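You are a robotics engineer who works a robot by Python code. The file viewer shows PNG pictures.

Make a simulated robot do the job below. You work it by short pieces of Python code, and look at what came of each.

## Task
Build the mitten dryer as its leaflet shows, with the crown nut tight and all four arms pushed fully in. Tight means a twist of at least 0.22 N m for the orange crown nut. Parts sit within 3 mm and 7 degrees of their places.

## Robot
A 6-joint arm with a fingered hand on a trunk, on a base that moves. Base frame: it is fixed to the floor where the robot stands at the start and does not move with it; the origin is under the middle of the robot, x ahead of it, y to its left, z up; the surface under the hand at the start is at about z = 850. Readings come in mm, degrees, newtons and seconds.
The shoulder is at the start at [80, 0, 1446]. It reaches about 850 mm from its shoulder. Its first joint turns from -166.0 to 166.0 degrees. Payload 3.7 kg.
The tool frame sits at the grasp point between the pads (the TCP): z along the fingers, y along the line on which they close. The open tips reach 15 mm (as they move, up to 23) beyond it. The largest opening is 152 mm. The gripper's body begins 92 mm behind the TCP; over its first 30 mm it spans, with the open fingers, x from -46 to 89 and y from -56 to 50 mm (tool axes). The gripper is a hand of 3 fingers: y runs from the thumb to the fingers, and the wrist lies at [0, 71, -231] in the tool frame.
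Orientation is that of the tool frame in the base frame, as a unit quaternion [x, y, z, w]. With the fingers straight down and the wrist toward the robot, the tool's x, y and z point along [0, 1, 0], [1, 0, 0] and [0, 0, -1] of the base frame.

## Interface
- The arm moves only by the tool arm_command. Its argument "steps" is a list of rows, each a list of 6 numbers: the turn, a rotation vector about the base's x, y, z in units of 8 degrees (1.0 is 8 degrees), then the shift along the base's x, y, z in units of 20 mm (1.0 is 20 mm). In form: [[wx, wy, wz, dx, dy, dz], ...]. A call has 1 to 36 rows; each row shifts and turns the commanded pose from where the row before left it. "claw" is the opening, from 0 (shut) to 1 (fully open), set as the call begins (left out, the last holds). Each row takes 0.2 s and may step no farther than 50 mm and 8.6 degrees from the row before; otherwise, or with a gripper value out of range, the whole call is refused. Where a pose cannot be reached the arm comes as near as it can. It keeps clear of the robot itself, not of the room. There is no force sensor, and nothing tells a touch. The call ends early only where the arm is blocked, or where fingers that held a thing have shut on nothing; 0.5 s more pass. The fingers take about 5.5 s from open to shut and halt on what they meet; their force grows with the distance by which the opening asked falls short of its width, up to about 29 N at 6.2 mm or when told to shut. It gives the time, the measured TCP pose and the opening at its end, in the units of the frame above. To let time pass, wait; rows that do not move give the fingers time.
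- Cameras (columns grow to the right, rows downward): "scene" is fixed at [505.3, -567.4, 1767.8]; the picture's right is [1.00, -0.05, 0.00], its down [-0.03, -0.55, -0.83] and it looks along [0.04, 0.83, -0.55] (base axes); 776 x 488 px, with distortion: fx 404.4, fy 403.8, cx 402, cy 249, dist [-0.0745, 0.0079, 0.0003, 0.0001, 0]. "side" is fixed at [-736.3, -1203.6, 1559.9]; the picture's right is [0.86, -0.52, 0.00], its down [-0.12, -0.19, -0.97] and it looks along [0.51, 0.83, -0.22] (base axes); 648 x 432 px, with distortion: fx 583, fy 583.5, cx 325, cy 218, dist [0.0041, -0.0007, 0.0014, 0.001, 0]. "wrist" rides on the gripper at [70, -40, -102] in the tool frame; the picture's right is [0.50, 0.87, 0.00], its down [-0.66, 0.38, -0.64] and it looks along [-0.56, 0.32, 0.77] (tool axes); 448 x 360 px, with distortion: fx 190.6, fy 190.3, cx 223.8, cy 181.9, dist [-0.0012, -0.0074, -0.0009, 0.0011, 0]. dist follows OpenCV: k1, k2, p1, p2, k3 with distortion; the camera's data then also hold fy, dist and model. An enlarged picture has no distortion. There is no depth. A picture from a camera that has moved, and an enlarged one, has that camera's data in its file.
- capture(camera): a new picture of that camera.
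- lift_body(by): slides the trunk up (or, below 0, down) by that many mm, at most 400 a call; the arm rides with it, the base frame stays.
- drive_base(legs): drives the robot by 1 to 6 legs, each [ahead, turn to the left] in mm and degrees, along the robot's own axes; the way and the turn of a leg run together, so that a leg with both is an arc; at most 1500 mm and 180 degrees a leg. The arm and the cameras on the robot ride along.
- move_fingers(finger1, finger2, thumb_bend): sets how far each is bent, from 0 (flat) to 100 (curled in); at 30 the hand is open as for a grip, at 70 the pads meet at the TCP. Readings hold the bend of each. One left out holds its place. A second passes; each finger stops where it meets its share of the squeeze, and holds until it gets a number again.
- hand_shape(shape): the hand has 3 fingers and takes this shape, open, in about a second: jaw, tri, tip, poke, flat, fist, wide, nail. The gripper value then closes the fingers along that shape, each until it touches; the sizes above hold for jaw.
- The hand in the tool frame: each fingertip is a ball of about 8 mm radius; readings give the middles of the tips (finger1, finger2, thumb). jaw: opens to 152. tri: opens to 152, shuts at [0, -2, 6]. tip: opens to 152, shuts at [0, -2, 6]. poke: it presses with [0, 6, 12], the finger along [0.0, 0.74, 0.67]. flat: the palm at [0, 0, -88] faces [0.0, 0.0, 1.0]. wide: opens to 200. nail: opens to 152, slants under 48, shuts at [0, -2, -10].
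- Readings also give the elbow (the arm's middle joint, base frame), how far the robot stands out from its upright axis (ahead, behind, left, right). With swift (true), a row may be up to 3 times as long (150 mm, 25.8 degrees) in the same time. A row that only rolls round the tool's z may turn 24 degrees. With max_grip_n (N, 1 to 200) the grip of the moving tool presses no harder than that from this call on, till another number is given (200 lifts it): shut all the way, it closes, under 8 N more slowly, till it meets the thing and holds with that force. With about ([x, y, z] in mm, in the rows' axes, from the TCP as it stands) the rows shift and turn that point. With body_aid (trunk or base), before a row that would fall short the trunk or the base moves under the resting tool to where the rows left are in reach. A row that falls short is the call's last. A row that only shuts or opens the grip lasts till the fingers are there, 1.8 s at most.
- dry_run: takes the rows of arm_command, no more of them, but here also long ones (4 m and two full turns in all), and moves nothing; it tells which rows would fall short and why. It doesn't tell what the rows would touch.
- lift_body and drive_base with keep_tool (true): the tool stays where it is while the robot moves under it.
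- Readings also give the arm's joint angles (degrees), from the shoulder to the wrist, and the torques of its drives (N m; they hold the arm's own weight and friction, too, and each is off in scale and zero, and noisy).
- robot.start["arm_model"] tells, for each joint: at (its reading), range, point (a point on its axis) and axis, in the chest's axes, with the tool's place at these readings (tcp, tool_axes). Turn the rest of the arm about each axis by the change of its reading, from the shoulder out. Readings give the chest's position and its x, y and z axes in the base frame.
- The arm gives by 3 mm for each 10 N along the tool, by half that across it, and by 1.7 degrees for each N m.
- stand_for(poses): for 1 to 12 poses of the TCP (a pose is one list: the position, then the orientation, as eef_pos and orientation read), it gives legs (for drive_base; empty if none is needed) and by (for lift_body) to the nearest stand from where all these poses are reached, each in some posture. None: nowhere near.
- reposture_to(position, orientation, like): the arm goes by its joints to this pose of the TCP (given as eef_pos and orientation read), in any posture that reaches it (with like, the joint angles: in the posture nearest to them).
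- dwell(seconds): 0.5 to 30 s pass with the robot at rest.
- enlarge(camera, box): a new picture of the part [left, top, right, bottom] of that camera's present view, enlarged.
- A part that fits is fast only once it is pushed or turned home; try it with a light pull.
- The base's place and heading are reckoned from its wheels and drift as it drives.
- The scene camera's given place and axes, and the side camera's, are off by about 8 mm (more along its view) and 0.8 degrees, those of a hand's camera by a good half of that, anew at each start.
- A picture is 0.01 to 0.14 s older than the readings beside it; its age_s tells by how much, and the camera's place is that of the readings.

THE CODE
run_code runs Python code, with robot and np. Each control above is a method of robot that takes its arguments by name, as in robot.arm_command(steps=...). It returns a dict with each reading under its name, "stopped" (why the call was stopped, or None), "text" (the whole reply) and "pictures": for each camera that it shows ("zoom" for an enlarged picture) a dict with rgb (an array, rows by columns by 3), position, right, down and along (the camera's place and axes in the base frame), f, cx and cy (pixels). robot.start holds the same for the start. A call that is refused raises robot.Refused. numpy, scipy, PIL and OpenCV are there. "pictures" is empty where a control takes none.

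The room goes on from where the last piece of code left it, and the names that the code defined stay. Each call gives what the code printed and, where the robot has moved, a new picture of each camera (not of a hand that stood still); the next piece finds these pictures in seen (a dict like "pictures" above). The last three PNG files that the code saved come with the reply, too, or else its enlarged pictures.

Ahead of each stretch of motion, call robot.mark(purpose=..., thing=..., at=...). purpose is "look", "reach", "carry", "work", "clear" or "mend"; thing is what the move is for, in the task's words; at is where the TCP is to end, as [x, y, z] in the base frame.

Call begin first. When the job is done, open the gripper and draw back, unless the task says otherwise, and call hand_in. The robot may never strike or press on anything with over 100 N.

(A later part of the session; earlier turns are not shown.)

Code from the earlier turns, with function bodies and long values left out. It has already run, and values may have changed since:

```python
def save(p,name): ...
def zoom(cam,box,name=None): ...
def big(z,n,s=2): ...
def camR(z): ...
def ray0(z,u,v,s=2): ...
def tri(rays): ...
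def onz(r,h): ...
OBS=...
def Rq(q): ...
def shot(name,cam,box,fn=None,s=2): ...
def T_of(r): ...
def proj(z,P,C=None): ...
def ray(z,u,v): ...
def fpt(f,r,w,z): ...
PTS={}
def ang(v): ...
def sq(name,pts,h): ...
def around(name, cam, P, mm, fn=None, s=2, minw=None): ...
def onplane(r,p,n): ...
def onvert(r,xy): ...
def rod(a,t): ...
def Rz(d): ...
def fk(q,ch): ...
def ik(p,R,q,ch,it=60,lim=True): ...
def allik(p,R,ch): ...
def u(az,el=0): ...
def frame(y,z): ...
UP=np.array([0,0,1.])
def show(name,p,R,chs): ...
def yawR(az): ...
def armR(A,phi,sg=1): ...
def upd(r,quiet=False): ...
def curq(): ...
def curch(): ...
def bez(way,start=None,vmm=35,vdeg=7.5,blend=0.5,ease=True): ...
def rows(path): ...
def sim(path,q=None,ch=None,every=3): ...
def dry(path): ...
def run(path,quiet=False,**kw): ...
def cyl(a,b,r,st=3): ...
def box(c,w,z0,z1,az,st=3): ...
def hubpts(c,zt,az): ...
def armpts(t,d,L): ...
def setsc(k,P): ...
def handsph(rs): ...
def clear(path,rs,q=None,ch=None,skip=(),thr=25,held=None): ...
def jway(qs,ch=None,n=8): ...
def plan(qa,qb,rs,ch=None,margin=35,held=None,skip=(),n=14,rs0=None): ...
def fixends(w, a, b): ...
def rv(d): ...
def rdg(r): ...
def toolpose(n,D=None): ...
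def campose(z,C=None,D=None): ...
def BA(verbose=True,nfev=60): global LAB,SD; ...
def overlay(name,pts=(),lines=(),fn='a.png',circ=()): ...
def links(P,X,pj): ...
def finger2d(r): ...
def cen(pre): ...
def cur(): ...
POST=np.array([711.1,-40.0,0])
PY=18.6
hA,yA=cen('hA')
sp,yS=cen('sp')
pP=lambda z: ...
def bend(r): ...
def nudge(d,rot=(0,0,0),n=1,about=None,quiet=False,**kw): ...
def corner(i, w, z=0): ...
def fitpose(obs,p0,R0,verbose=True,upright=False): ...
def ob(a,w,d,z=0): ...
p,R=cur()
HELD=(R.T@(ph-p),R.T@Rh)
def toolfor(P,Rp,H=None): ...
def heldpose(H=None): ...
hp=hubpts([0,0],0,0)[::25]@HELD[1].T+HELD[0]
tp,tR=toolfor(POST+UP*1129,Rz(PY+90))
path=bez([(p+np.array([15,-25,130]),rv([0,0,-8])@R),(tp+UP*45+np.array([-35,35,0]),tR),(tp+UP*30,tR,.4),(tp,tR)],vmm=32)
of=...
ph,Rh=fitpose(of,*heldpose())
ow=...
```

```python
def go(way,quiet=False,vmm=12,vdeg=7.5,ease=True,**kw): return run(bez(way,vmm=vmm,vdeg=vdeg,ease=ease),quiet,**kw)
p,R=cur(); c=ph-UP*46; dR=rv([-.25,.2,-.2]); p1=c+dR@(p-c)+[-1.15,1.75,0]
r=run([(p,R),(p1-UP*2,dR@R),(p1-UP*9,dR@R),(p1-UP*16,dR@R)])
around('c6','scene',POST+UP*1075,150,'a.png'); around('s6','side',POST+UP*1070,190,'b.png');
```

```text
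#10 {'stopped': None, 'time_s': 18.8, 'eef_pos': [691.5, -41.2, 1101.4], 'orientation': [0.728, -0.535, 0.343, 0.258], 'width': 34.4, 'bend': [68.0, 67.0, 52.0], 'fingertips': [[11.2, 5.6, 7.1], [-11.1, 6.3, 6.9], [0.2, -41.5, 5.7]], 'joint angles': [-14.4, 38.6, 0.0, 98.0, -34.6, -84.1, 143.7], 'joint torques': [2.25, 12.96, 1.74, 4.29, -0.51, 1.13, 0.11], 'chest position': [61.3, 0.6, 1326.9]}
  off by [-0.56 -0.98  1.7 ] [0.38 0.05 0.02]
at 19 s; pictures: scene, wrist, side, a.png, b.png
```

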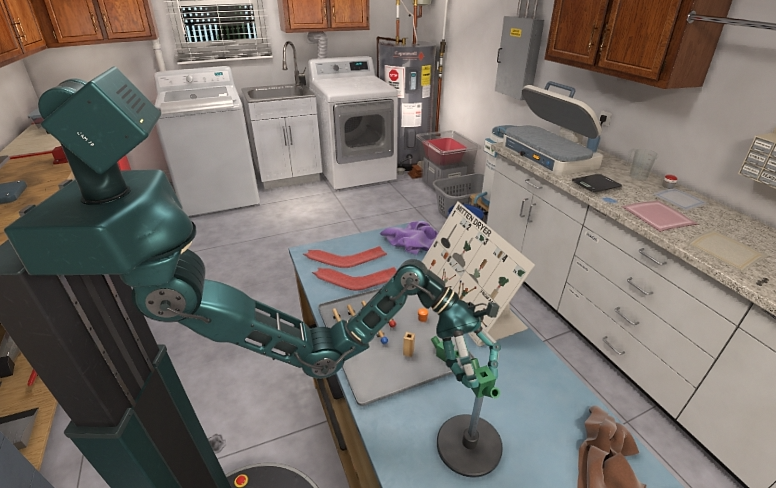

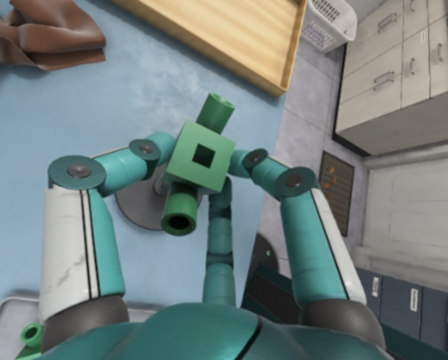

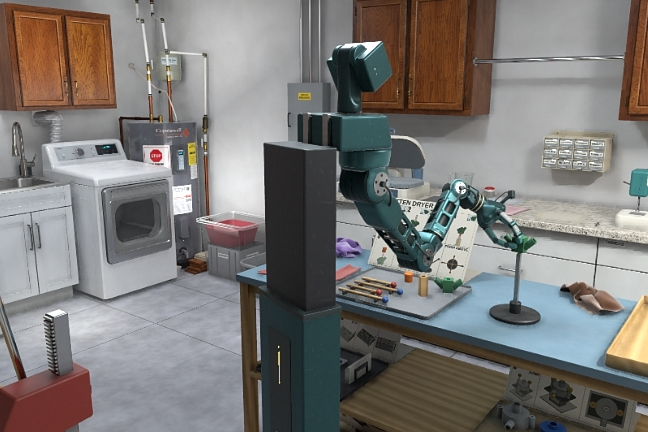

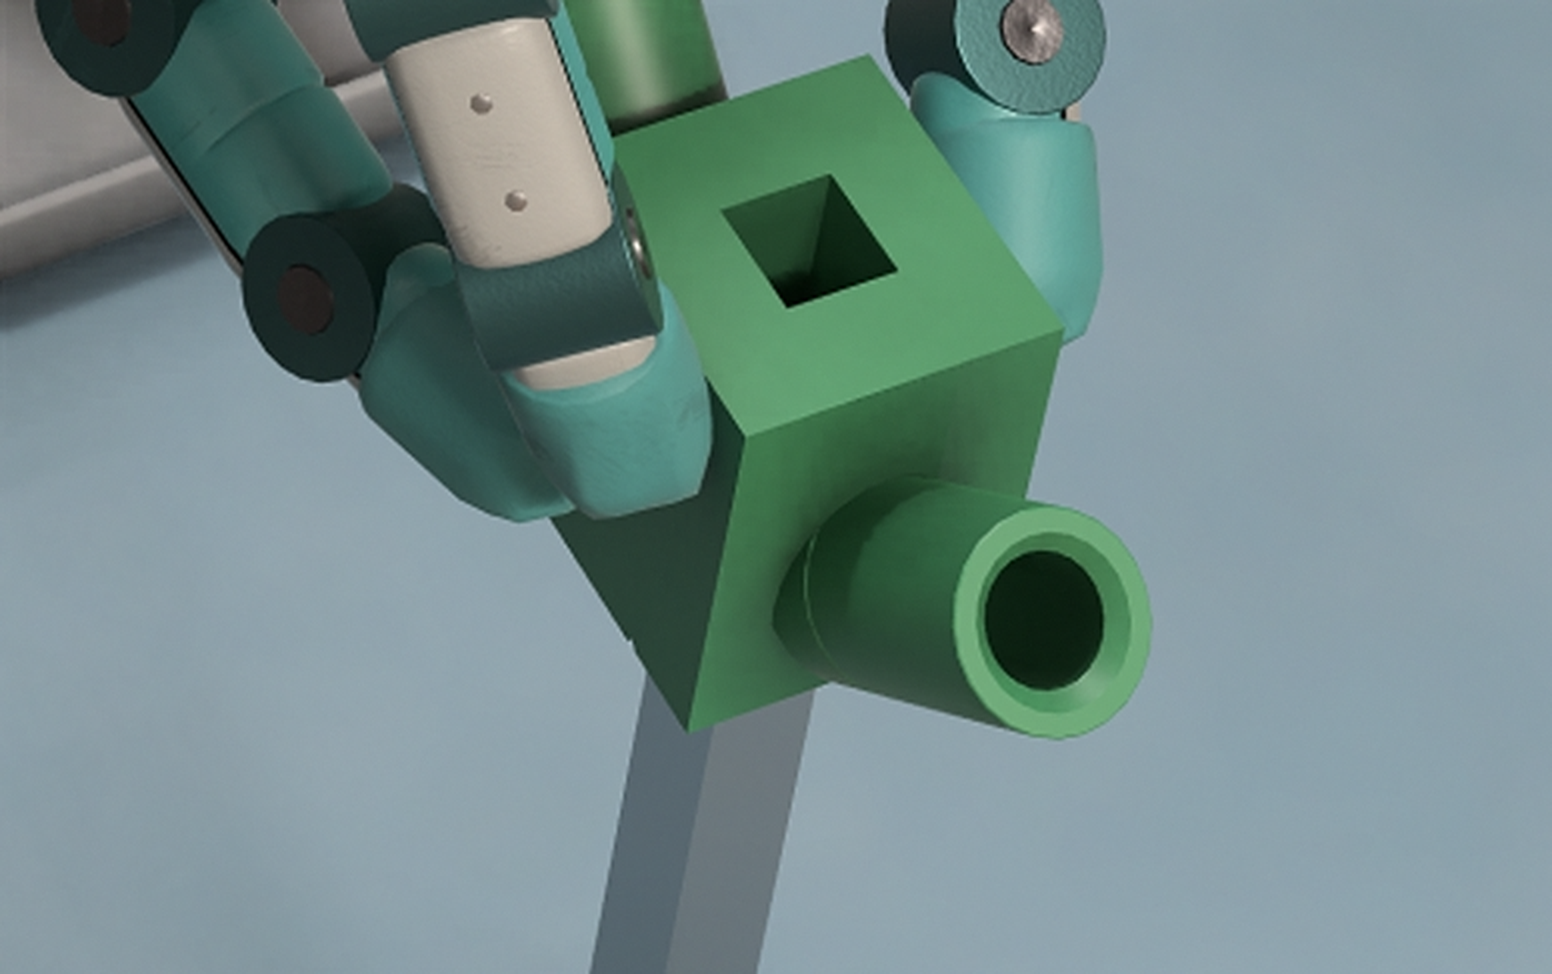

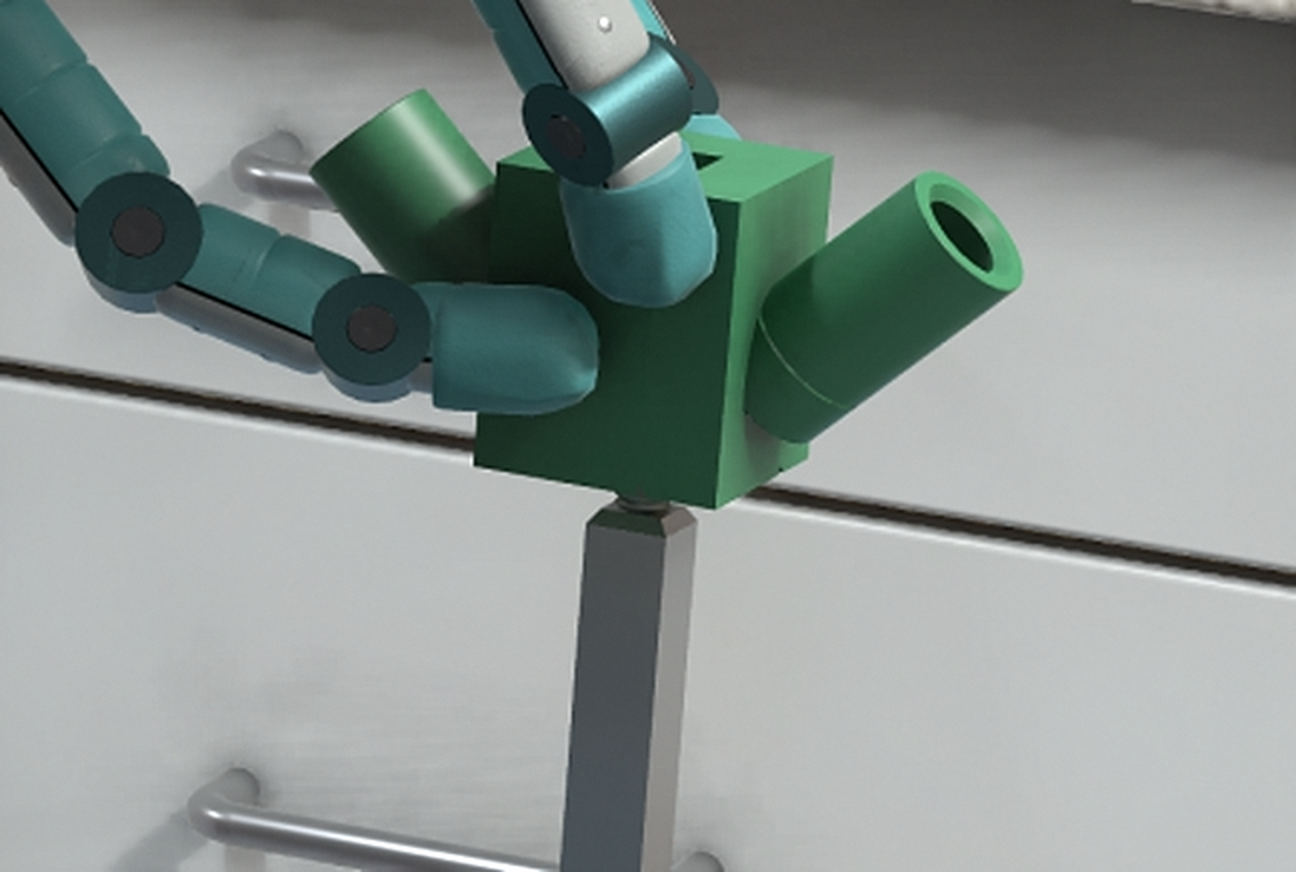

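```python
of=ob('c6',36,{1:(867,54),2:(1065,330),3:(746,437)})+ob('c6',12.5,{1:(830,174),2:(898,270),3:(788,308),4:(721,211)})+ob('c6',36,{3:(689,734)},-45.8)+ob('s6',36,{4:(498,163),3:(739,202),2:(834,156)})+ob('s6',36,{4:(474,464),3:(716,510),2:(808,457)},-45.8)
ph,Rh=fitpose(of,*heldpose()); print('bottom off',ph-Rh[:,2]*46-POST,'pred',heldpose()[0])
```

```text
pose [ 710.25  -39.95 1111.97] yaw 108.73 axis tilt [ 0.09 -0.32] rms 0.68 sd [0.07 0.09 0.09 0.16 0.16 0.16]
bottom off [  -0.92    0.3  1065.97] pred [ 710.12  -40.5  1111.89]
at 19 s; pictures: none, as the robot has not moved
```

```python
p,R=cur(); p1=p+[.8,-.2,0]
r=run([(p,R),(p1-UP*3,R)]+[(p1-UP*h,R) for h in(7,11,15,20)])
around('c6','scene',POST+UP*1055,150,'a.png'); around('s6','side',POST+UP*1050,190,'b.png');
```

```text
#11 {'stopped': None, 'time_s': 20.1, 'eef_pos': [693.1, -39.6, 1083.4], 'orientation': [0.728, -0.535, 0.343, 0.258], 'width': 34.4, 'bend': [68.0, 67.0, 52.0], 'fingertips': [[11.2, 5.6, 7.1], [-11.1, 6.3, 6.9], [0.2, -41.5, 5.7]], 'joint angles': [-14.4, 36.9, 0.0, 96.7, -34.8, -81.6, 145.4], 'joint torques': [1.72, 12.17, 1.62, 3.75, -0.56, 1.07, 0.12], 'chest position': [61.5, 0.7, 1326.9]}
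  off by [0.67 1.2  2.04] [-0.01 -0.01  0.02]
at 20 s; pictures: scene, wrist, side, a.png, b.png
```

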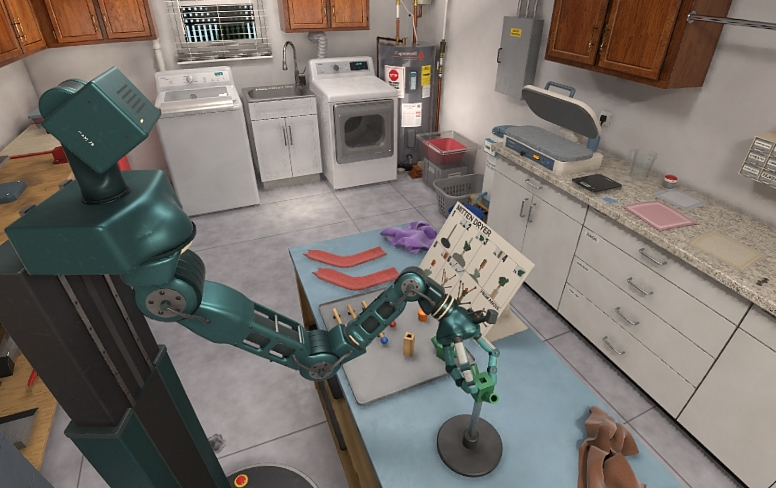

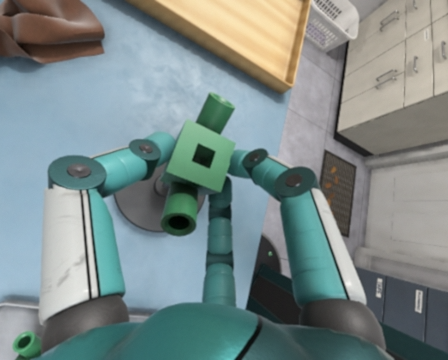

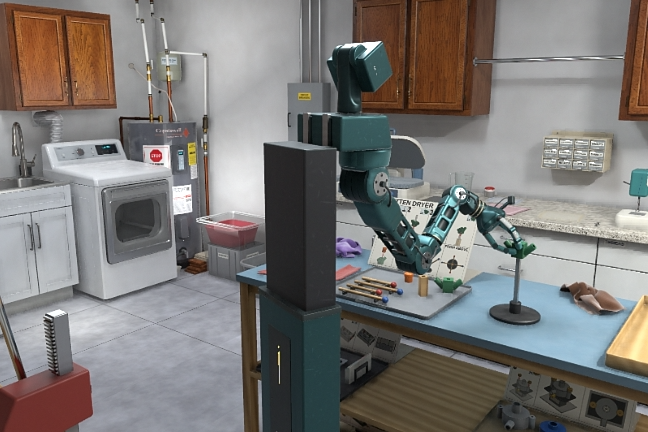

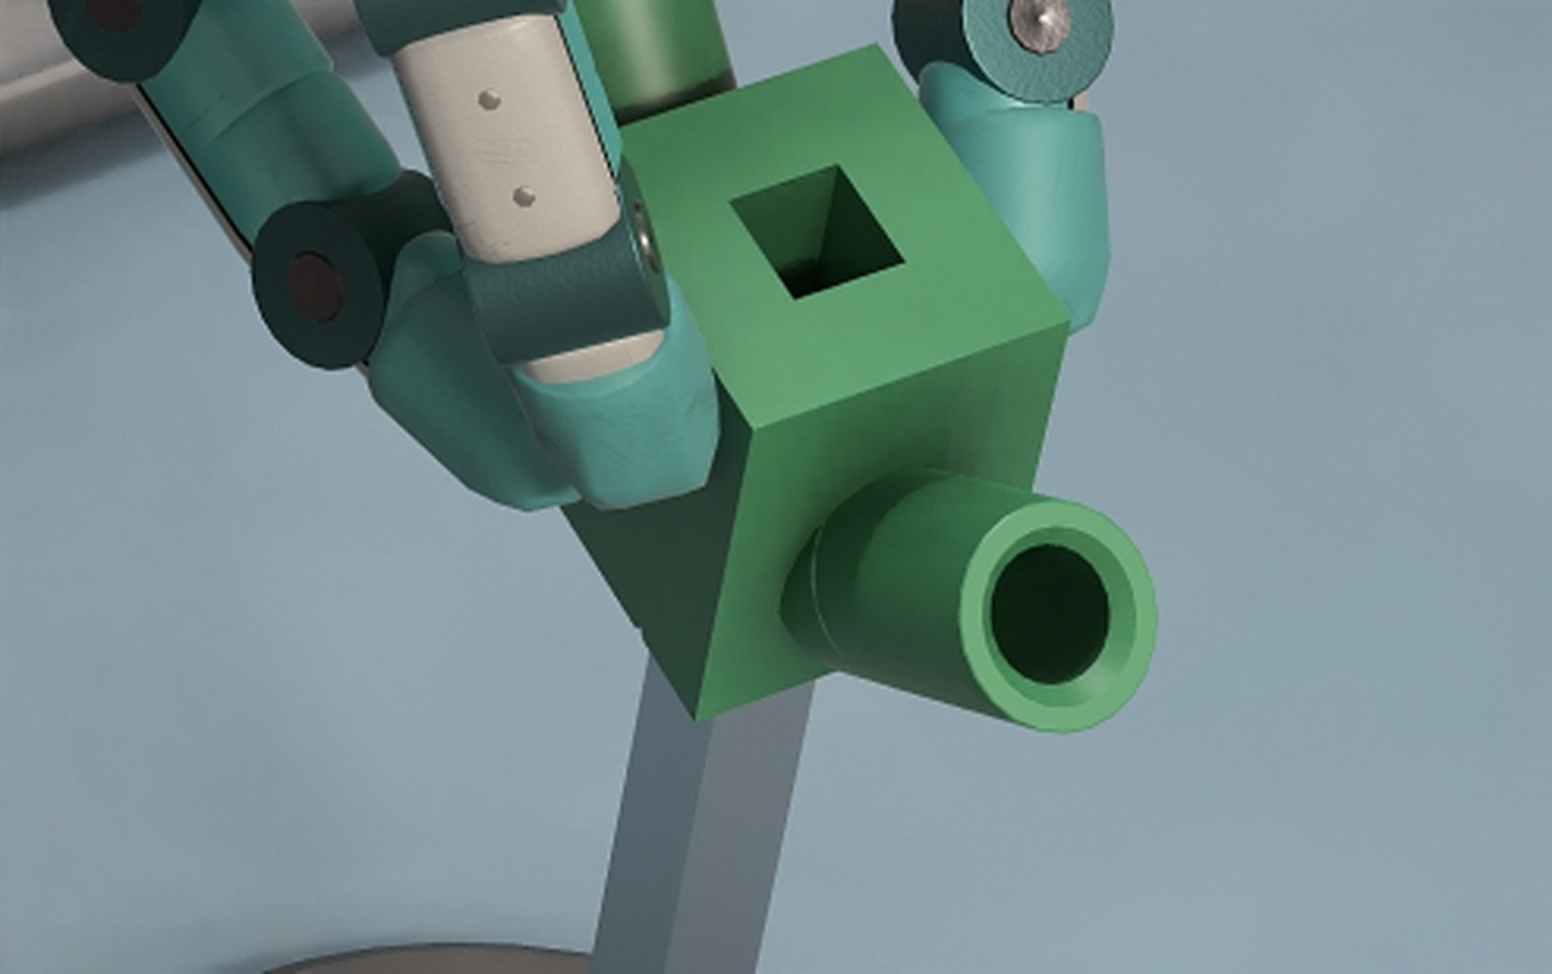

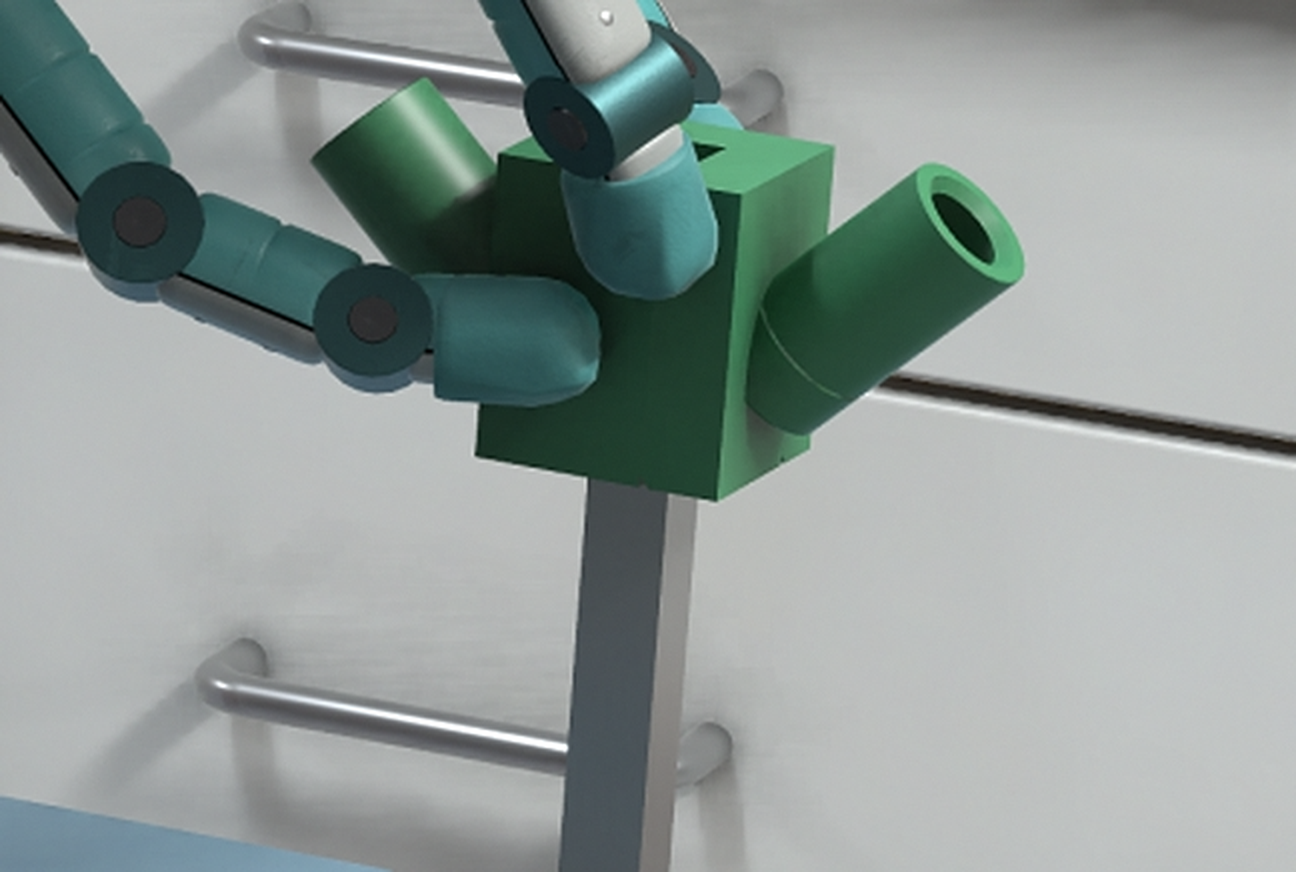

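```python
of=ob('c6',36,{1:(877,43),2:(1071,322),3:(753,430)})+ob('c6',36,{3:(696,722)},-45.8)+ob('s6',36,{4:(499,153),3:(741,194),2:(836,146)})+ob('s6',36,{4:(475,455),3:(717,502)},-45.8)
ph,Rh=fitpose(of,*heldpose()); print('bottom off',ph-Rh[:,2]*46-POST)
p,R=cur(); d=ph[2]-45.8-900
r=go([(p-UP*d,R)],vmm=11)
around('c6','scene',POST+UP*915,170,'a.png'); around('s6','side',POST+UP*965,380,'b.png');
```

```text
pose [ 711.1   -39.67 1093.4 ] yaw 108.48 axis tilt [ 0.13 -0.3 ] rms 0.48 sd [0.1  0.11 0.11 0.18 0.19 0.18]
bottom off [  -0.11    0.57 1047.4 ]
#12 {'stopped': None, 'time_s': 23.8, 'eef_pos': [693.1, -39.5, 935.0], 'orientation': [0.728, -0.535, 0.343, 0.258], 'width': 34.4, 'bend': [68.0, 67.0, 54.0], 'fingertips': [[11.1, 7.0, 6.2], [-11.1, 7.0, 6.1], [0.0, -41.6, 7.7]], 'joint angles': [-14.5, 27.0, 0.0, 79.8, -40.6, -60.3, 162.7], 'joint torques': [1.93, 11.33, 1.4, 4.58, -0.58, 0.68, 0.09], 'chest position': [61.4, 0.7, 1326.9]}
  off by [-0.07  0.51 -1.31] [0.01 0.02 0.01]
at 24 s; pictures: scene, wrist, side, a.png, b.png
```

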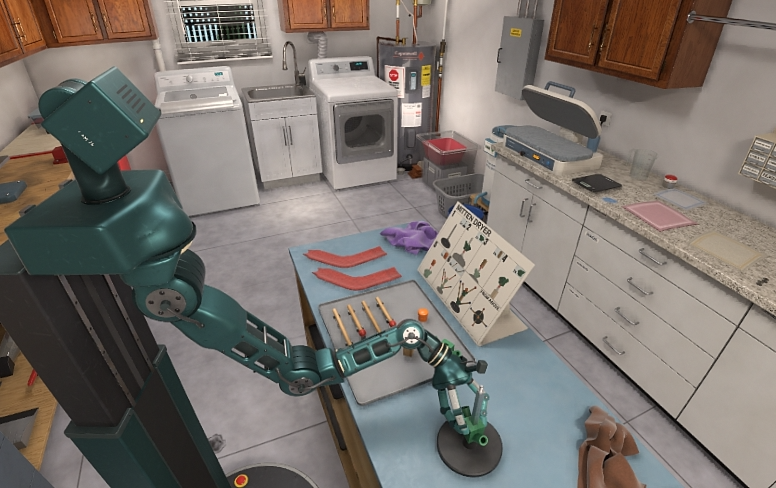

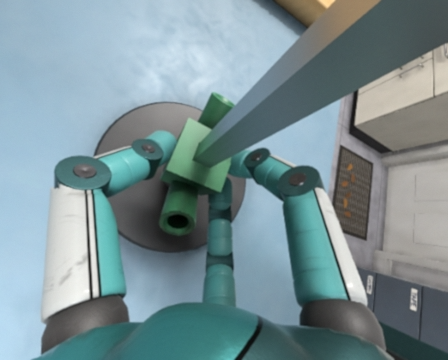

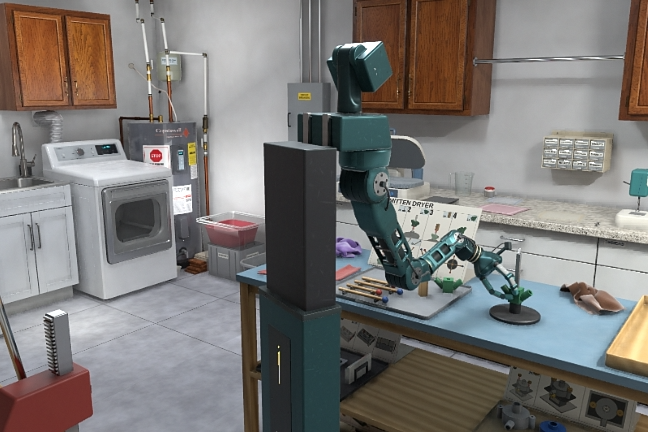

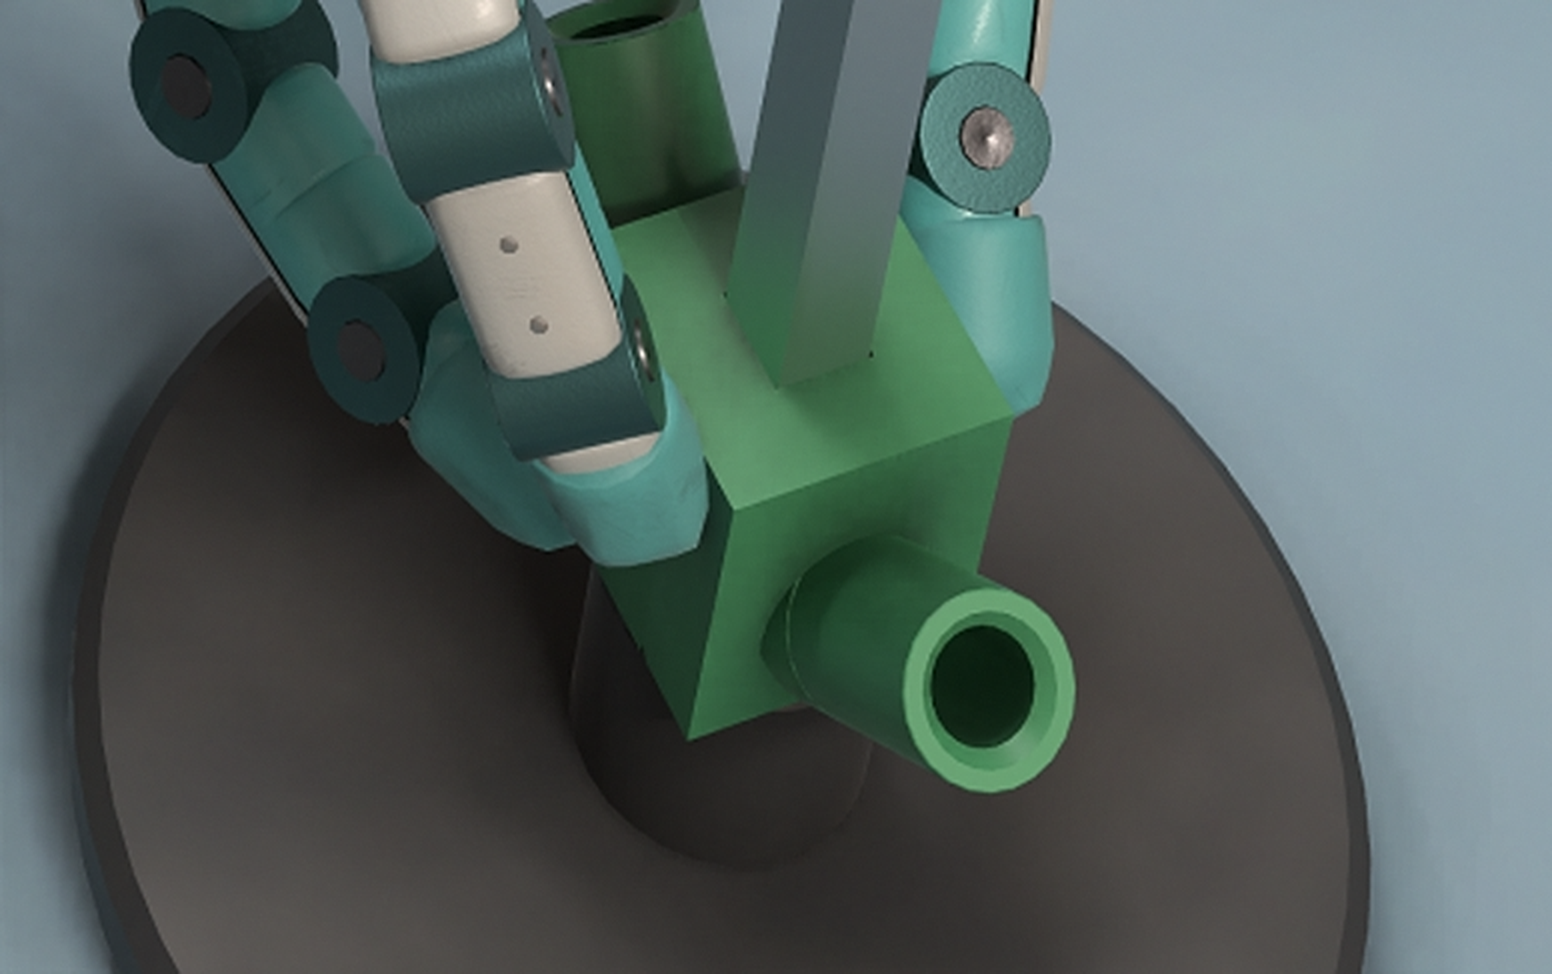

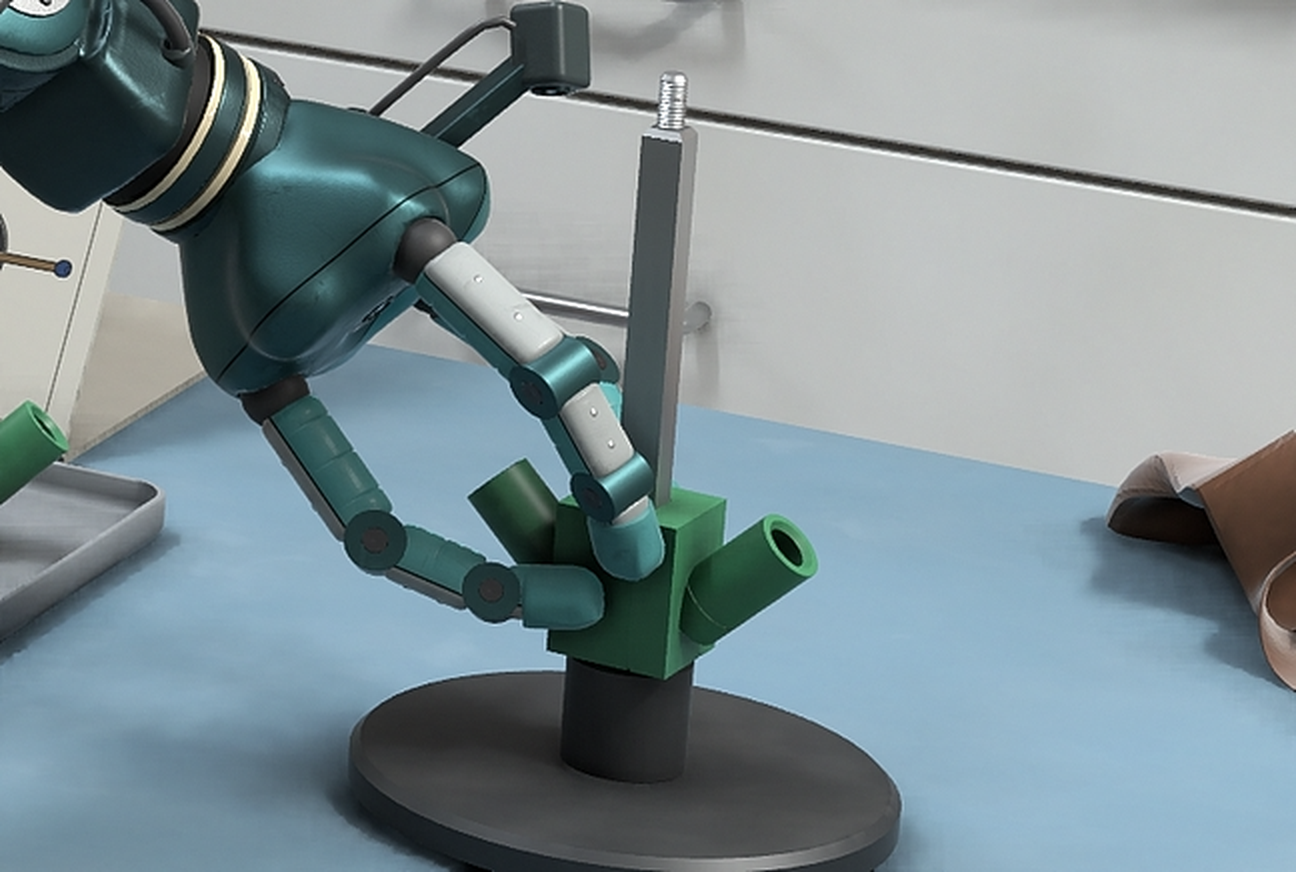

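```python
of=ob('c6',36,{2:(1015,415),3:(735,511)})+ob('c6',36,{3:(689,742)},-45.8)+ob('s6',36,{4:(559,503),3:(679,529),2:(727,498)})+ob('s6',36,{4:(547,650),3:(667,679)},-45.8)
H1=fitpose(of,*heldpose())
setsc('hub1',hubpts(POST,945.6,PY+90))
RS=frame(u(yS+180),-u(yS+90,40)); GS=np.array([sp[0],sp[1],902]); pS=GS+RS@np.array([0,12.6,-6.5])
p,R=cur()
hovS=pS+UP*45
path=bez([(p+u(PY+90,40)*90,R),(pS+UP*85+np.array([15,-40,0]),RS),(hovS,RS)],vmm=32); sim(path); clear(path,(29,29,48),thr=40); clear(bez([(pS,RS)],start=(hovS,RS),vmm=8),(29,29,48),thr=40)
```

```text
pose [711.06 -39.86 945.48] yaw 107.12 axis tilt [0.4  0.19] rms 0.48 sd [0.16 0.16 0.21 0.25 0.25 0.33]
0 [693. -39. 935.] [-14.  27.  80. -40. -60. 163.] e0.0 dq0 elb [ 321.   47. 1038.] wr [ 574.  111. 1081.]
3 [676.   9. 974.] [-21.  28.  87. -41. -70. 161.] e0.0 dq4 elb [ 319.   68. 1041.] wr [ 554.  157. 1121.]
6 [642.  91. 991.] [-30.  21. 103. -33. -72. 148.] e0.0 dq5 elb [ 275.   77. 1020.] wr [ 481.  193. 1139.]
9 [609. 168. 989.] [-36.  14. 114. -19. -70. 135.] e0.0 dq5 elb [ 236.   69. 1005.] wr [ 421.  203. 1137.]
12 [580. 238. 959.] [-43.  11. 111. -16. -63. 134.] e0.0 dq3 elb [214.  69. 999.] wr [ 389.  234. 1108.]
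13 [577. 246. 951.] [-45.  11. 109. -17. -62. 136.] e0.0 dq2 elb [212.  71. 999.] wr [ 386.  242. 1099.]
clear: {'spacer': (7.1, 'f2', 13), 'post': (16.8, 'th', 0), 'foot': (16.2, 'f2', 0), 'hub1': (4.8, 'th', 0)}
clear: {'spacer': (6.4, 'f1', 8), 'table': (19.9, 'f2', 8), 'b2': (36.1, 'f2', 8)}
at 24 s; pictures: none, as the robot has not moved
```

```python
robot.mark(purpose='clear',thing='lower green hub',at=(p+u(PY+90,40)*60).round(1).tolist())
r=upd(robot.move_fingers(finger1=bend(29),finger2=bend(29),thumb_bend=bend(49)))
robot.mark(purpose='reach',thing='wooden spacer',at=pS.round(1).tolist())
p,R=cur()
path=bez([(p+u(PY+90,40)*100,R),(pS+UP*90+np.array([0,-4,0]),RS),(pS+UP*30,RS),(pS,RS)],vmm=28); clear(path,(29,29,49),thr=40)
r=run(path)
around('c7','scene',GS,150,'a.png'); around('w7','wrist',GS,130,'c.png',3);
```

```text
#13 {'stopped': None, 'time_s': 25.1, 'eef_pos': [693.2, -39.6, 935.0], 'orientation': [0.728, -0.535, 0.343, 0.258], 'width': 54.5, 'bend': [59.0, 59.0, 48.0], 'fingertips': [[25.8, 13.5, 5.6], [-25.1, 14.7, 6.0], [0.4, -50.2, 6.8]], 'joint angles': [-14.5, 27.0, 0.0, 79.8, -40.6, -60.3, 162.7], 'joint torques': [1.92, 11.31, 1.55, 4.68, -0.62, 0.67, 0.12], 'chest position': [61.3, 0.6, 1326.9]}
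clear: {'spacer': (6.4, 'f1', 16), 'post': (17.8, 'th', 0), 'table': (19.9, 'f2', 16), 'b2': (36.1, 'f2', 16), 'foot': (16.1, 'f2', 0), 'hub1': (5.5, 'f2', 0)}
#14 {'stopped': None, 'time_s': 28.7, 'eef_pos': [575.2, 247.6, 905.7], 'orientation': [0.89, -0.163, 0.418, 0.077], 'width': 54.4, 'bend': [59.0, 59.0, 48.0], 'fingertips': [[26.0, 15.2, 5.7], [-26.5, 14.8, 5.5], [0.4, -50.2, 6.8]], 'joint angles': [-45.2, 9.0, 0.0, 101.5, -20.3, -53.0, 139.9], 'joint torques': [2.22, 7.18, 1.83, 4.78, -0.28, 1.01, 0.09], 'chest position': [61.3, 0.9, 1326.9]}
  off by [-1.34  1.78 -0.26] [-0.19 -0.27 -0.05]
at 29 s; pictures: scene, wrist, side, a.png, c.png
```

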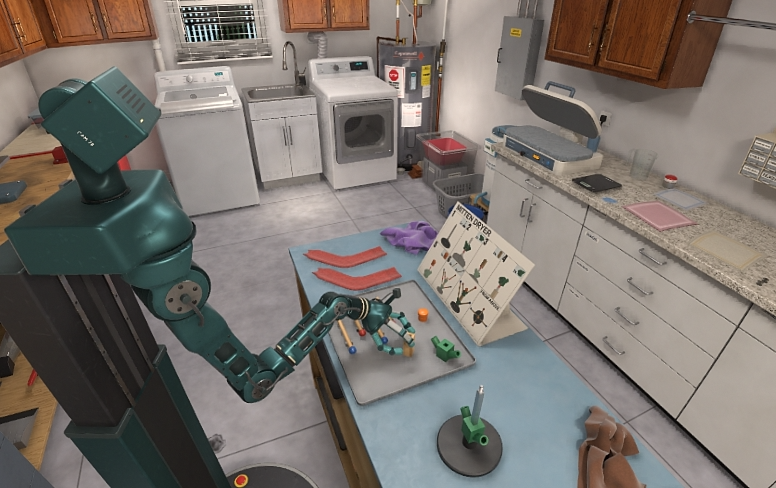

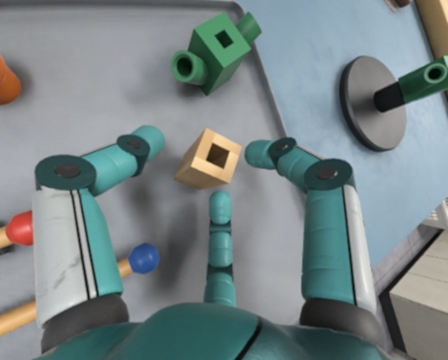

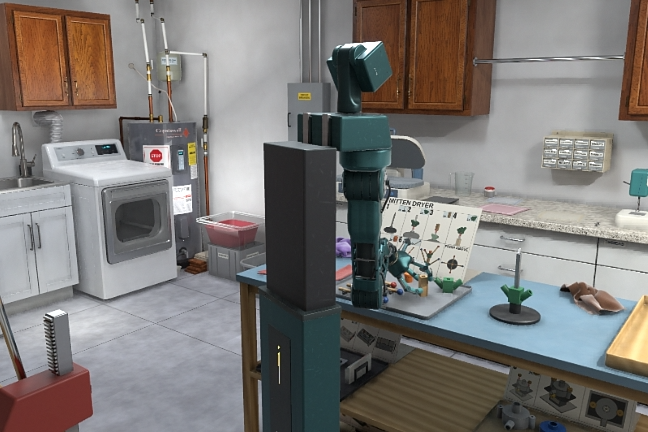

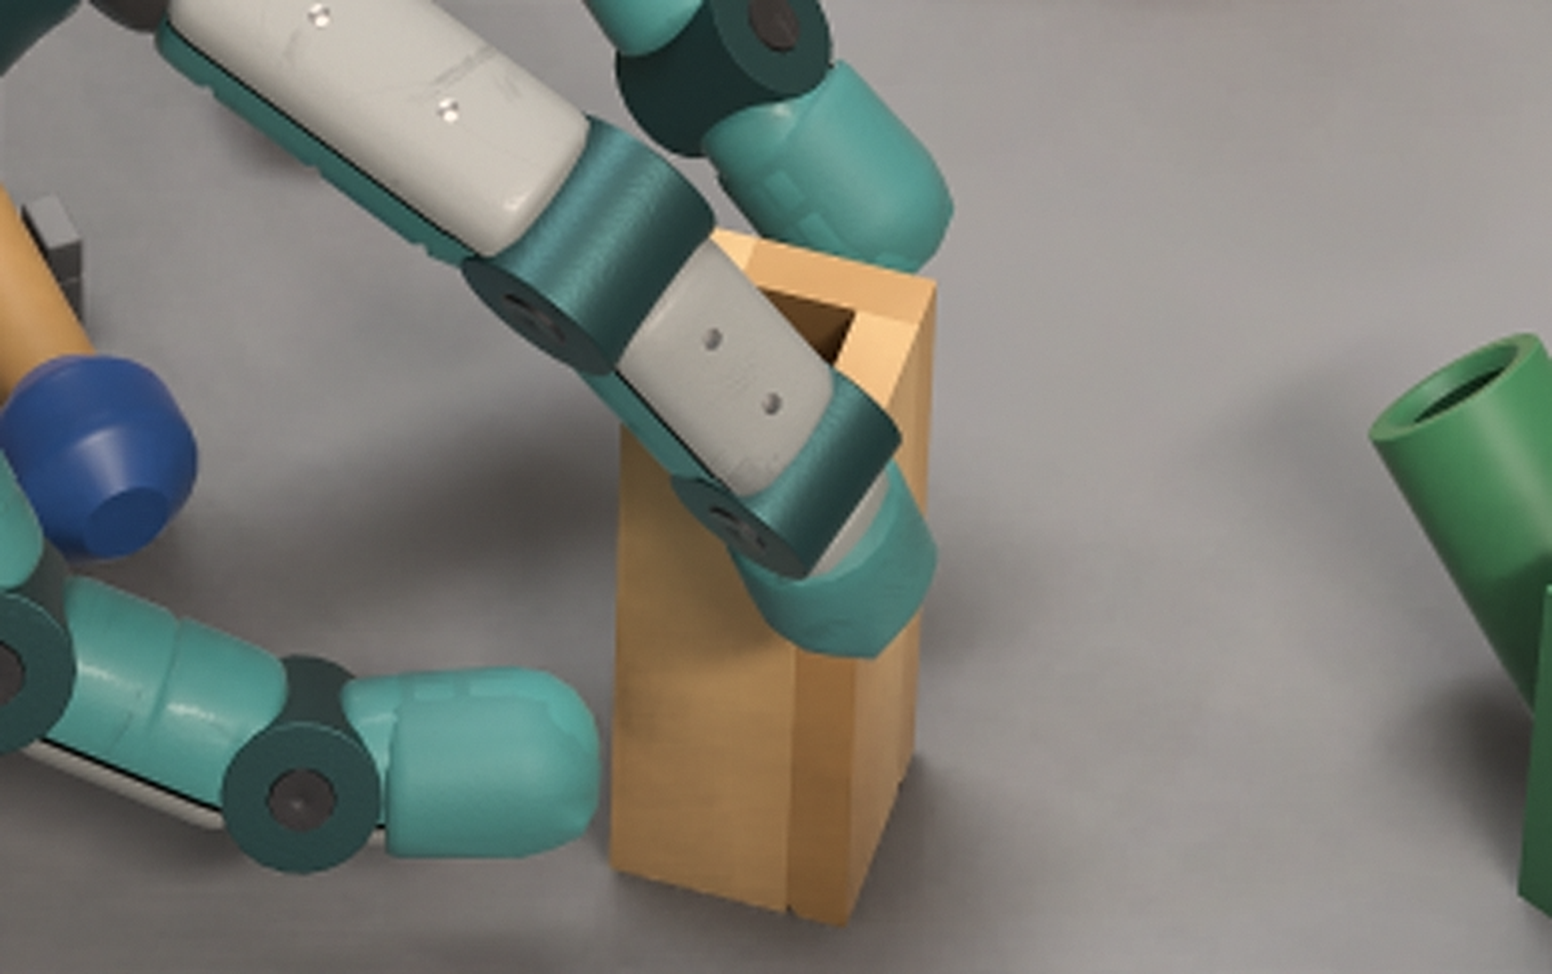

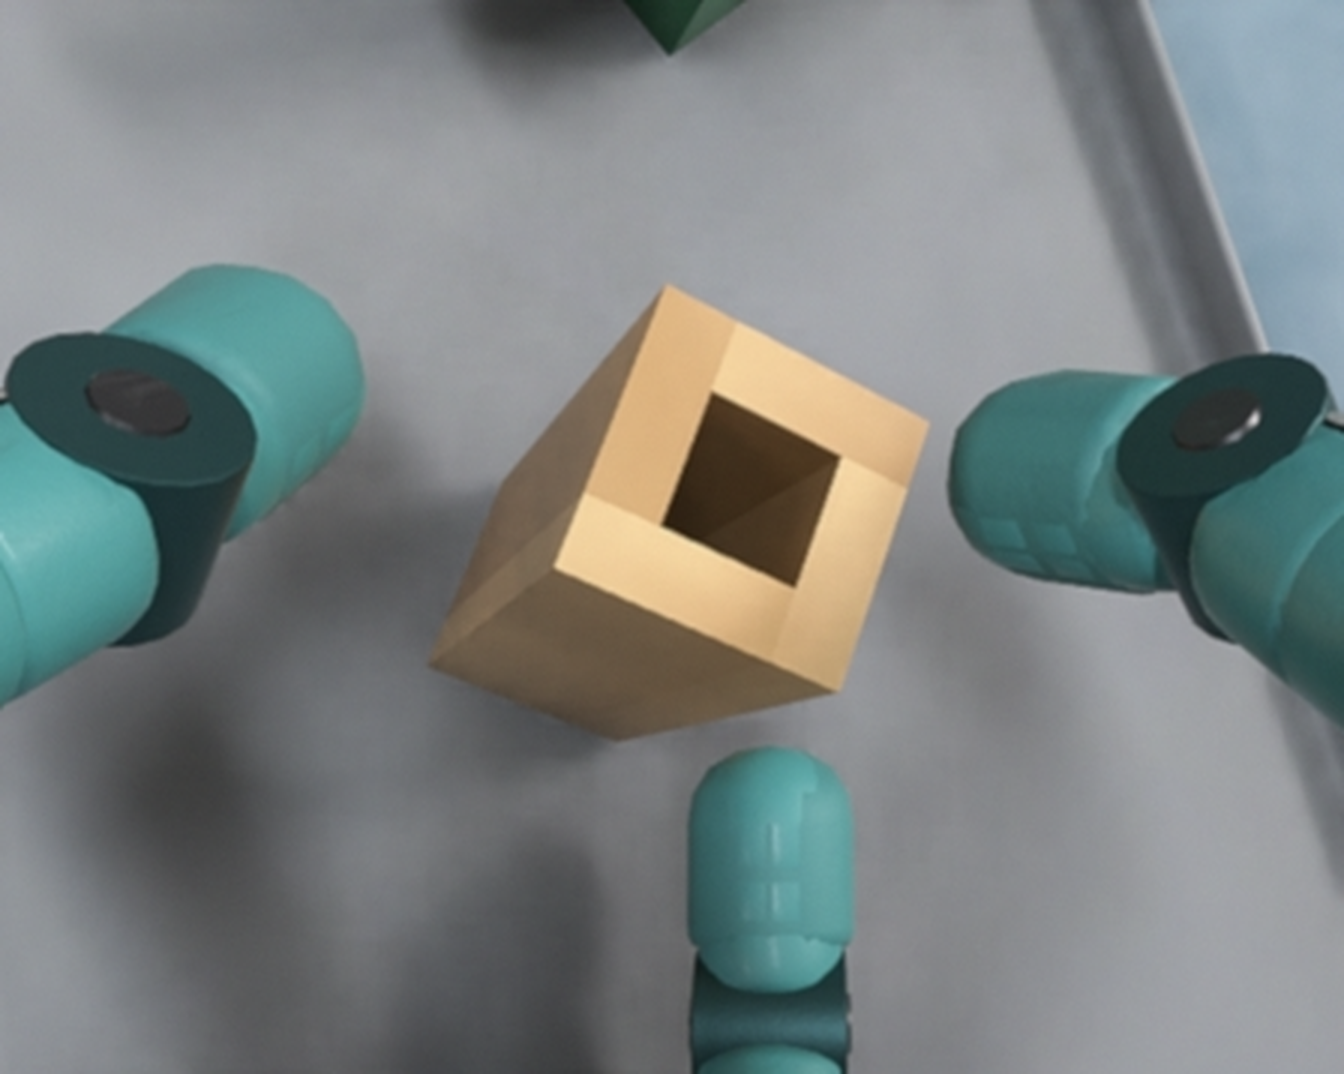

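```python
ow=ob('w7',26,{1:(554,567),2:(667,283),3:(931,425),4:(838,693)})+ob('w7',12.5,{1:(662,524),2:(713,392),3:(840,457),4:(796,588)})+ob('w7',26,{1:(428,664),4:(617,742)},-69.7)
pw,Rw=fitpose(ow,sp,Rz(yS+90)); p,R=cur(); print('in tool',R.T@(pw-Rw[:,2]*22-p), pw-sp)
```

```text
pose [585.42 255.76 923.42] yaw 159.04 axis tilt [-0.27 -0.01] rms 0.54 sd [0.1  0.13 0.32 0.12 0.12 0.18]
in tool [  0.88 -11.27   8.08] [-0.23 -0.12 -0.24]
at 29 s; pictures: none, as the robot has not moved
```

```python
r=upd(robot.move_fingers(finger1=bend(13.8),finger2=bend(13.8),thumb_bend=bend(29.2)))
around('c7','scene',GS,150,'a.png'); around('w7','wrist',GS,110,'c.png',3); around('s7','side',GS,190,'b.png');
```

```text
#15 {'stopped': None, 'time_s': 29.9, 'eef_pos': [575.2, 247.3, 905.9], 'orientation': [0.89, -0.163, 0.418, 0.077], 'width': 26.3, 'bend': [66.0, 66.0, 58.0], 'fingertips': [[13.6, 7.8, 5.8], [-13.8, 7.8, 6.3], [-0.4, -30.8, 5.6]], 'joint angles': [-45.1, 9.0, 0.0, 101.6, -20.2, -53.0, 139.8], 'joint torques': [1.84, 7.59, 1.59, 4.63, -0.41, 0.97, 0.13], 'chest position': [61.3, 0.7, 1326.9]}
at 30 s; pictures: scene, wrist, side, a.png, c.png, b.png
```

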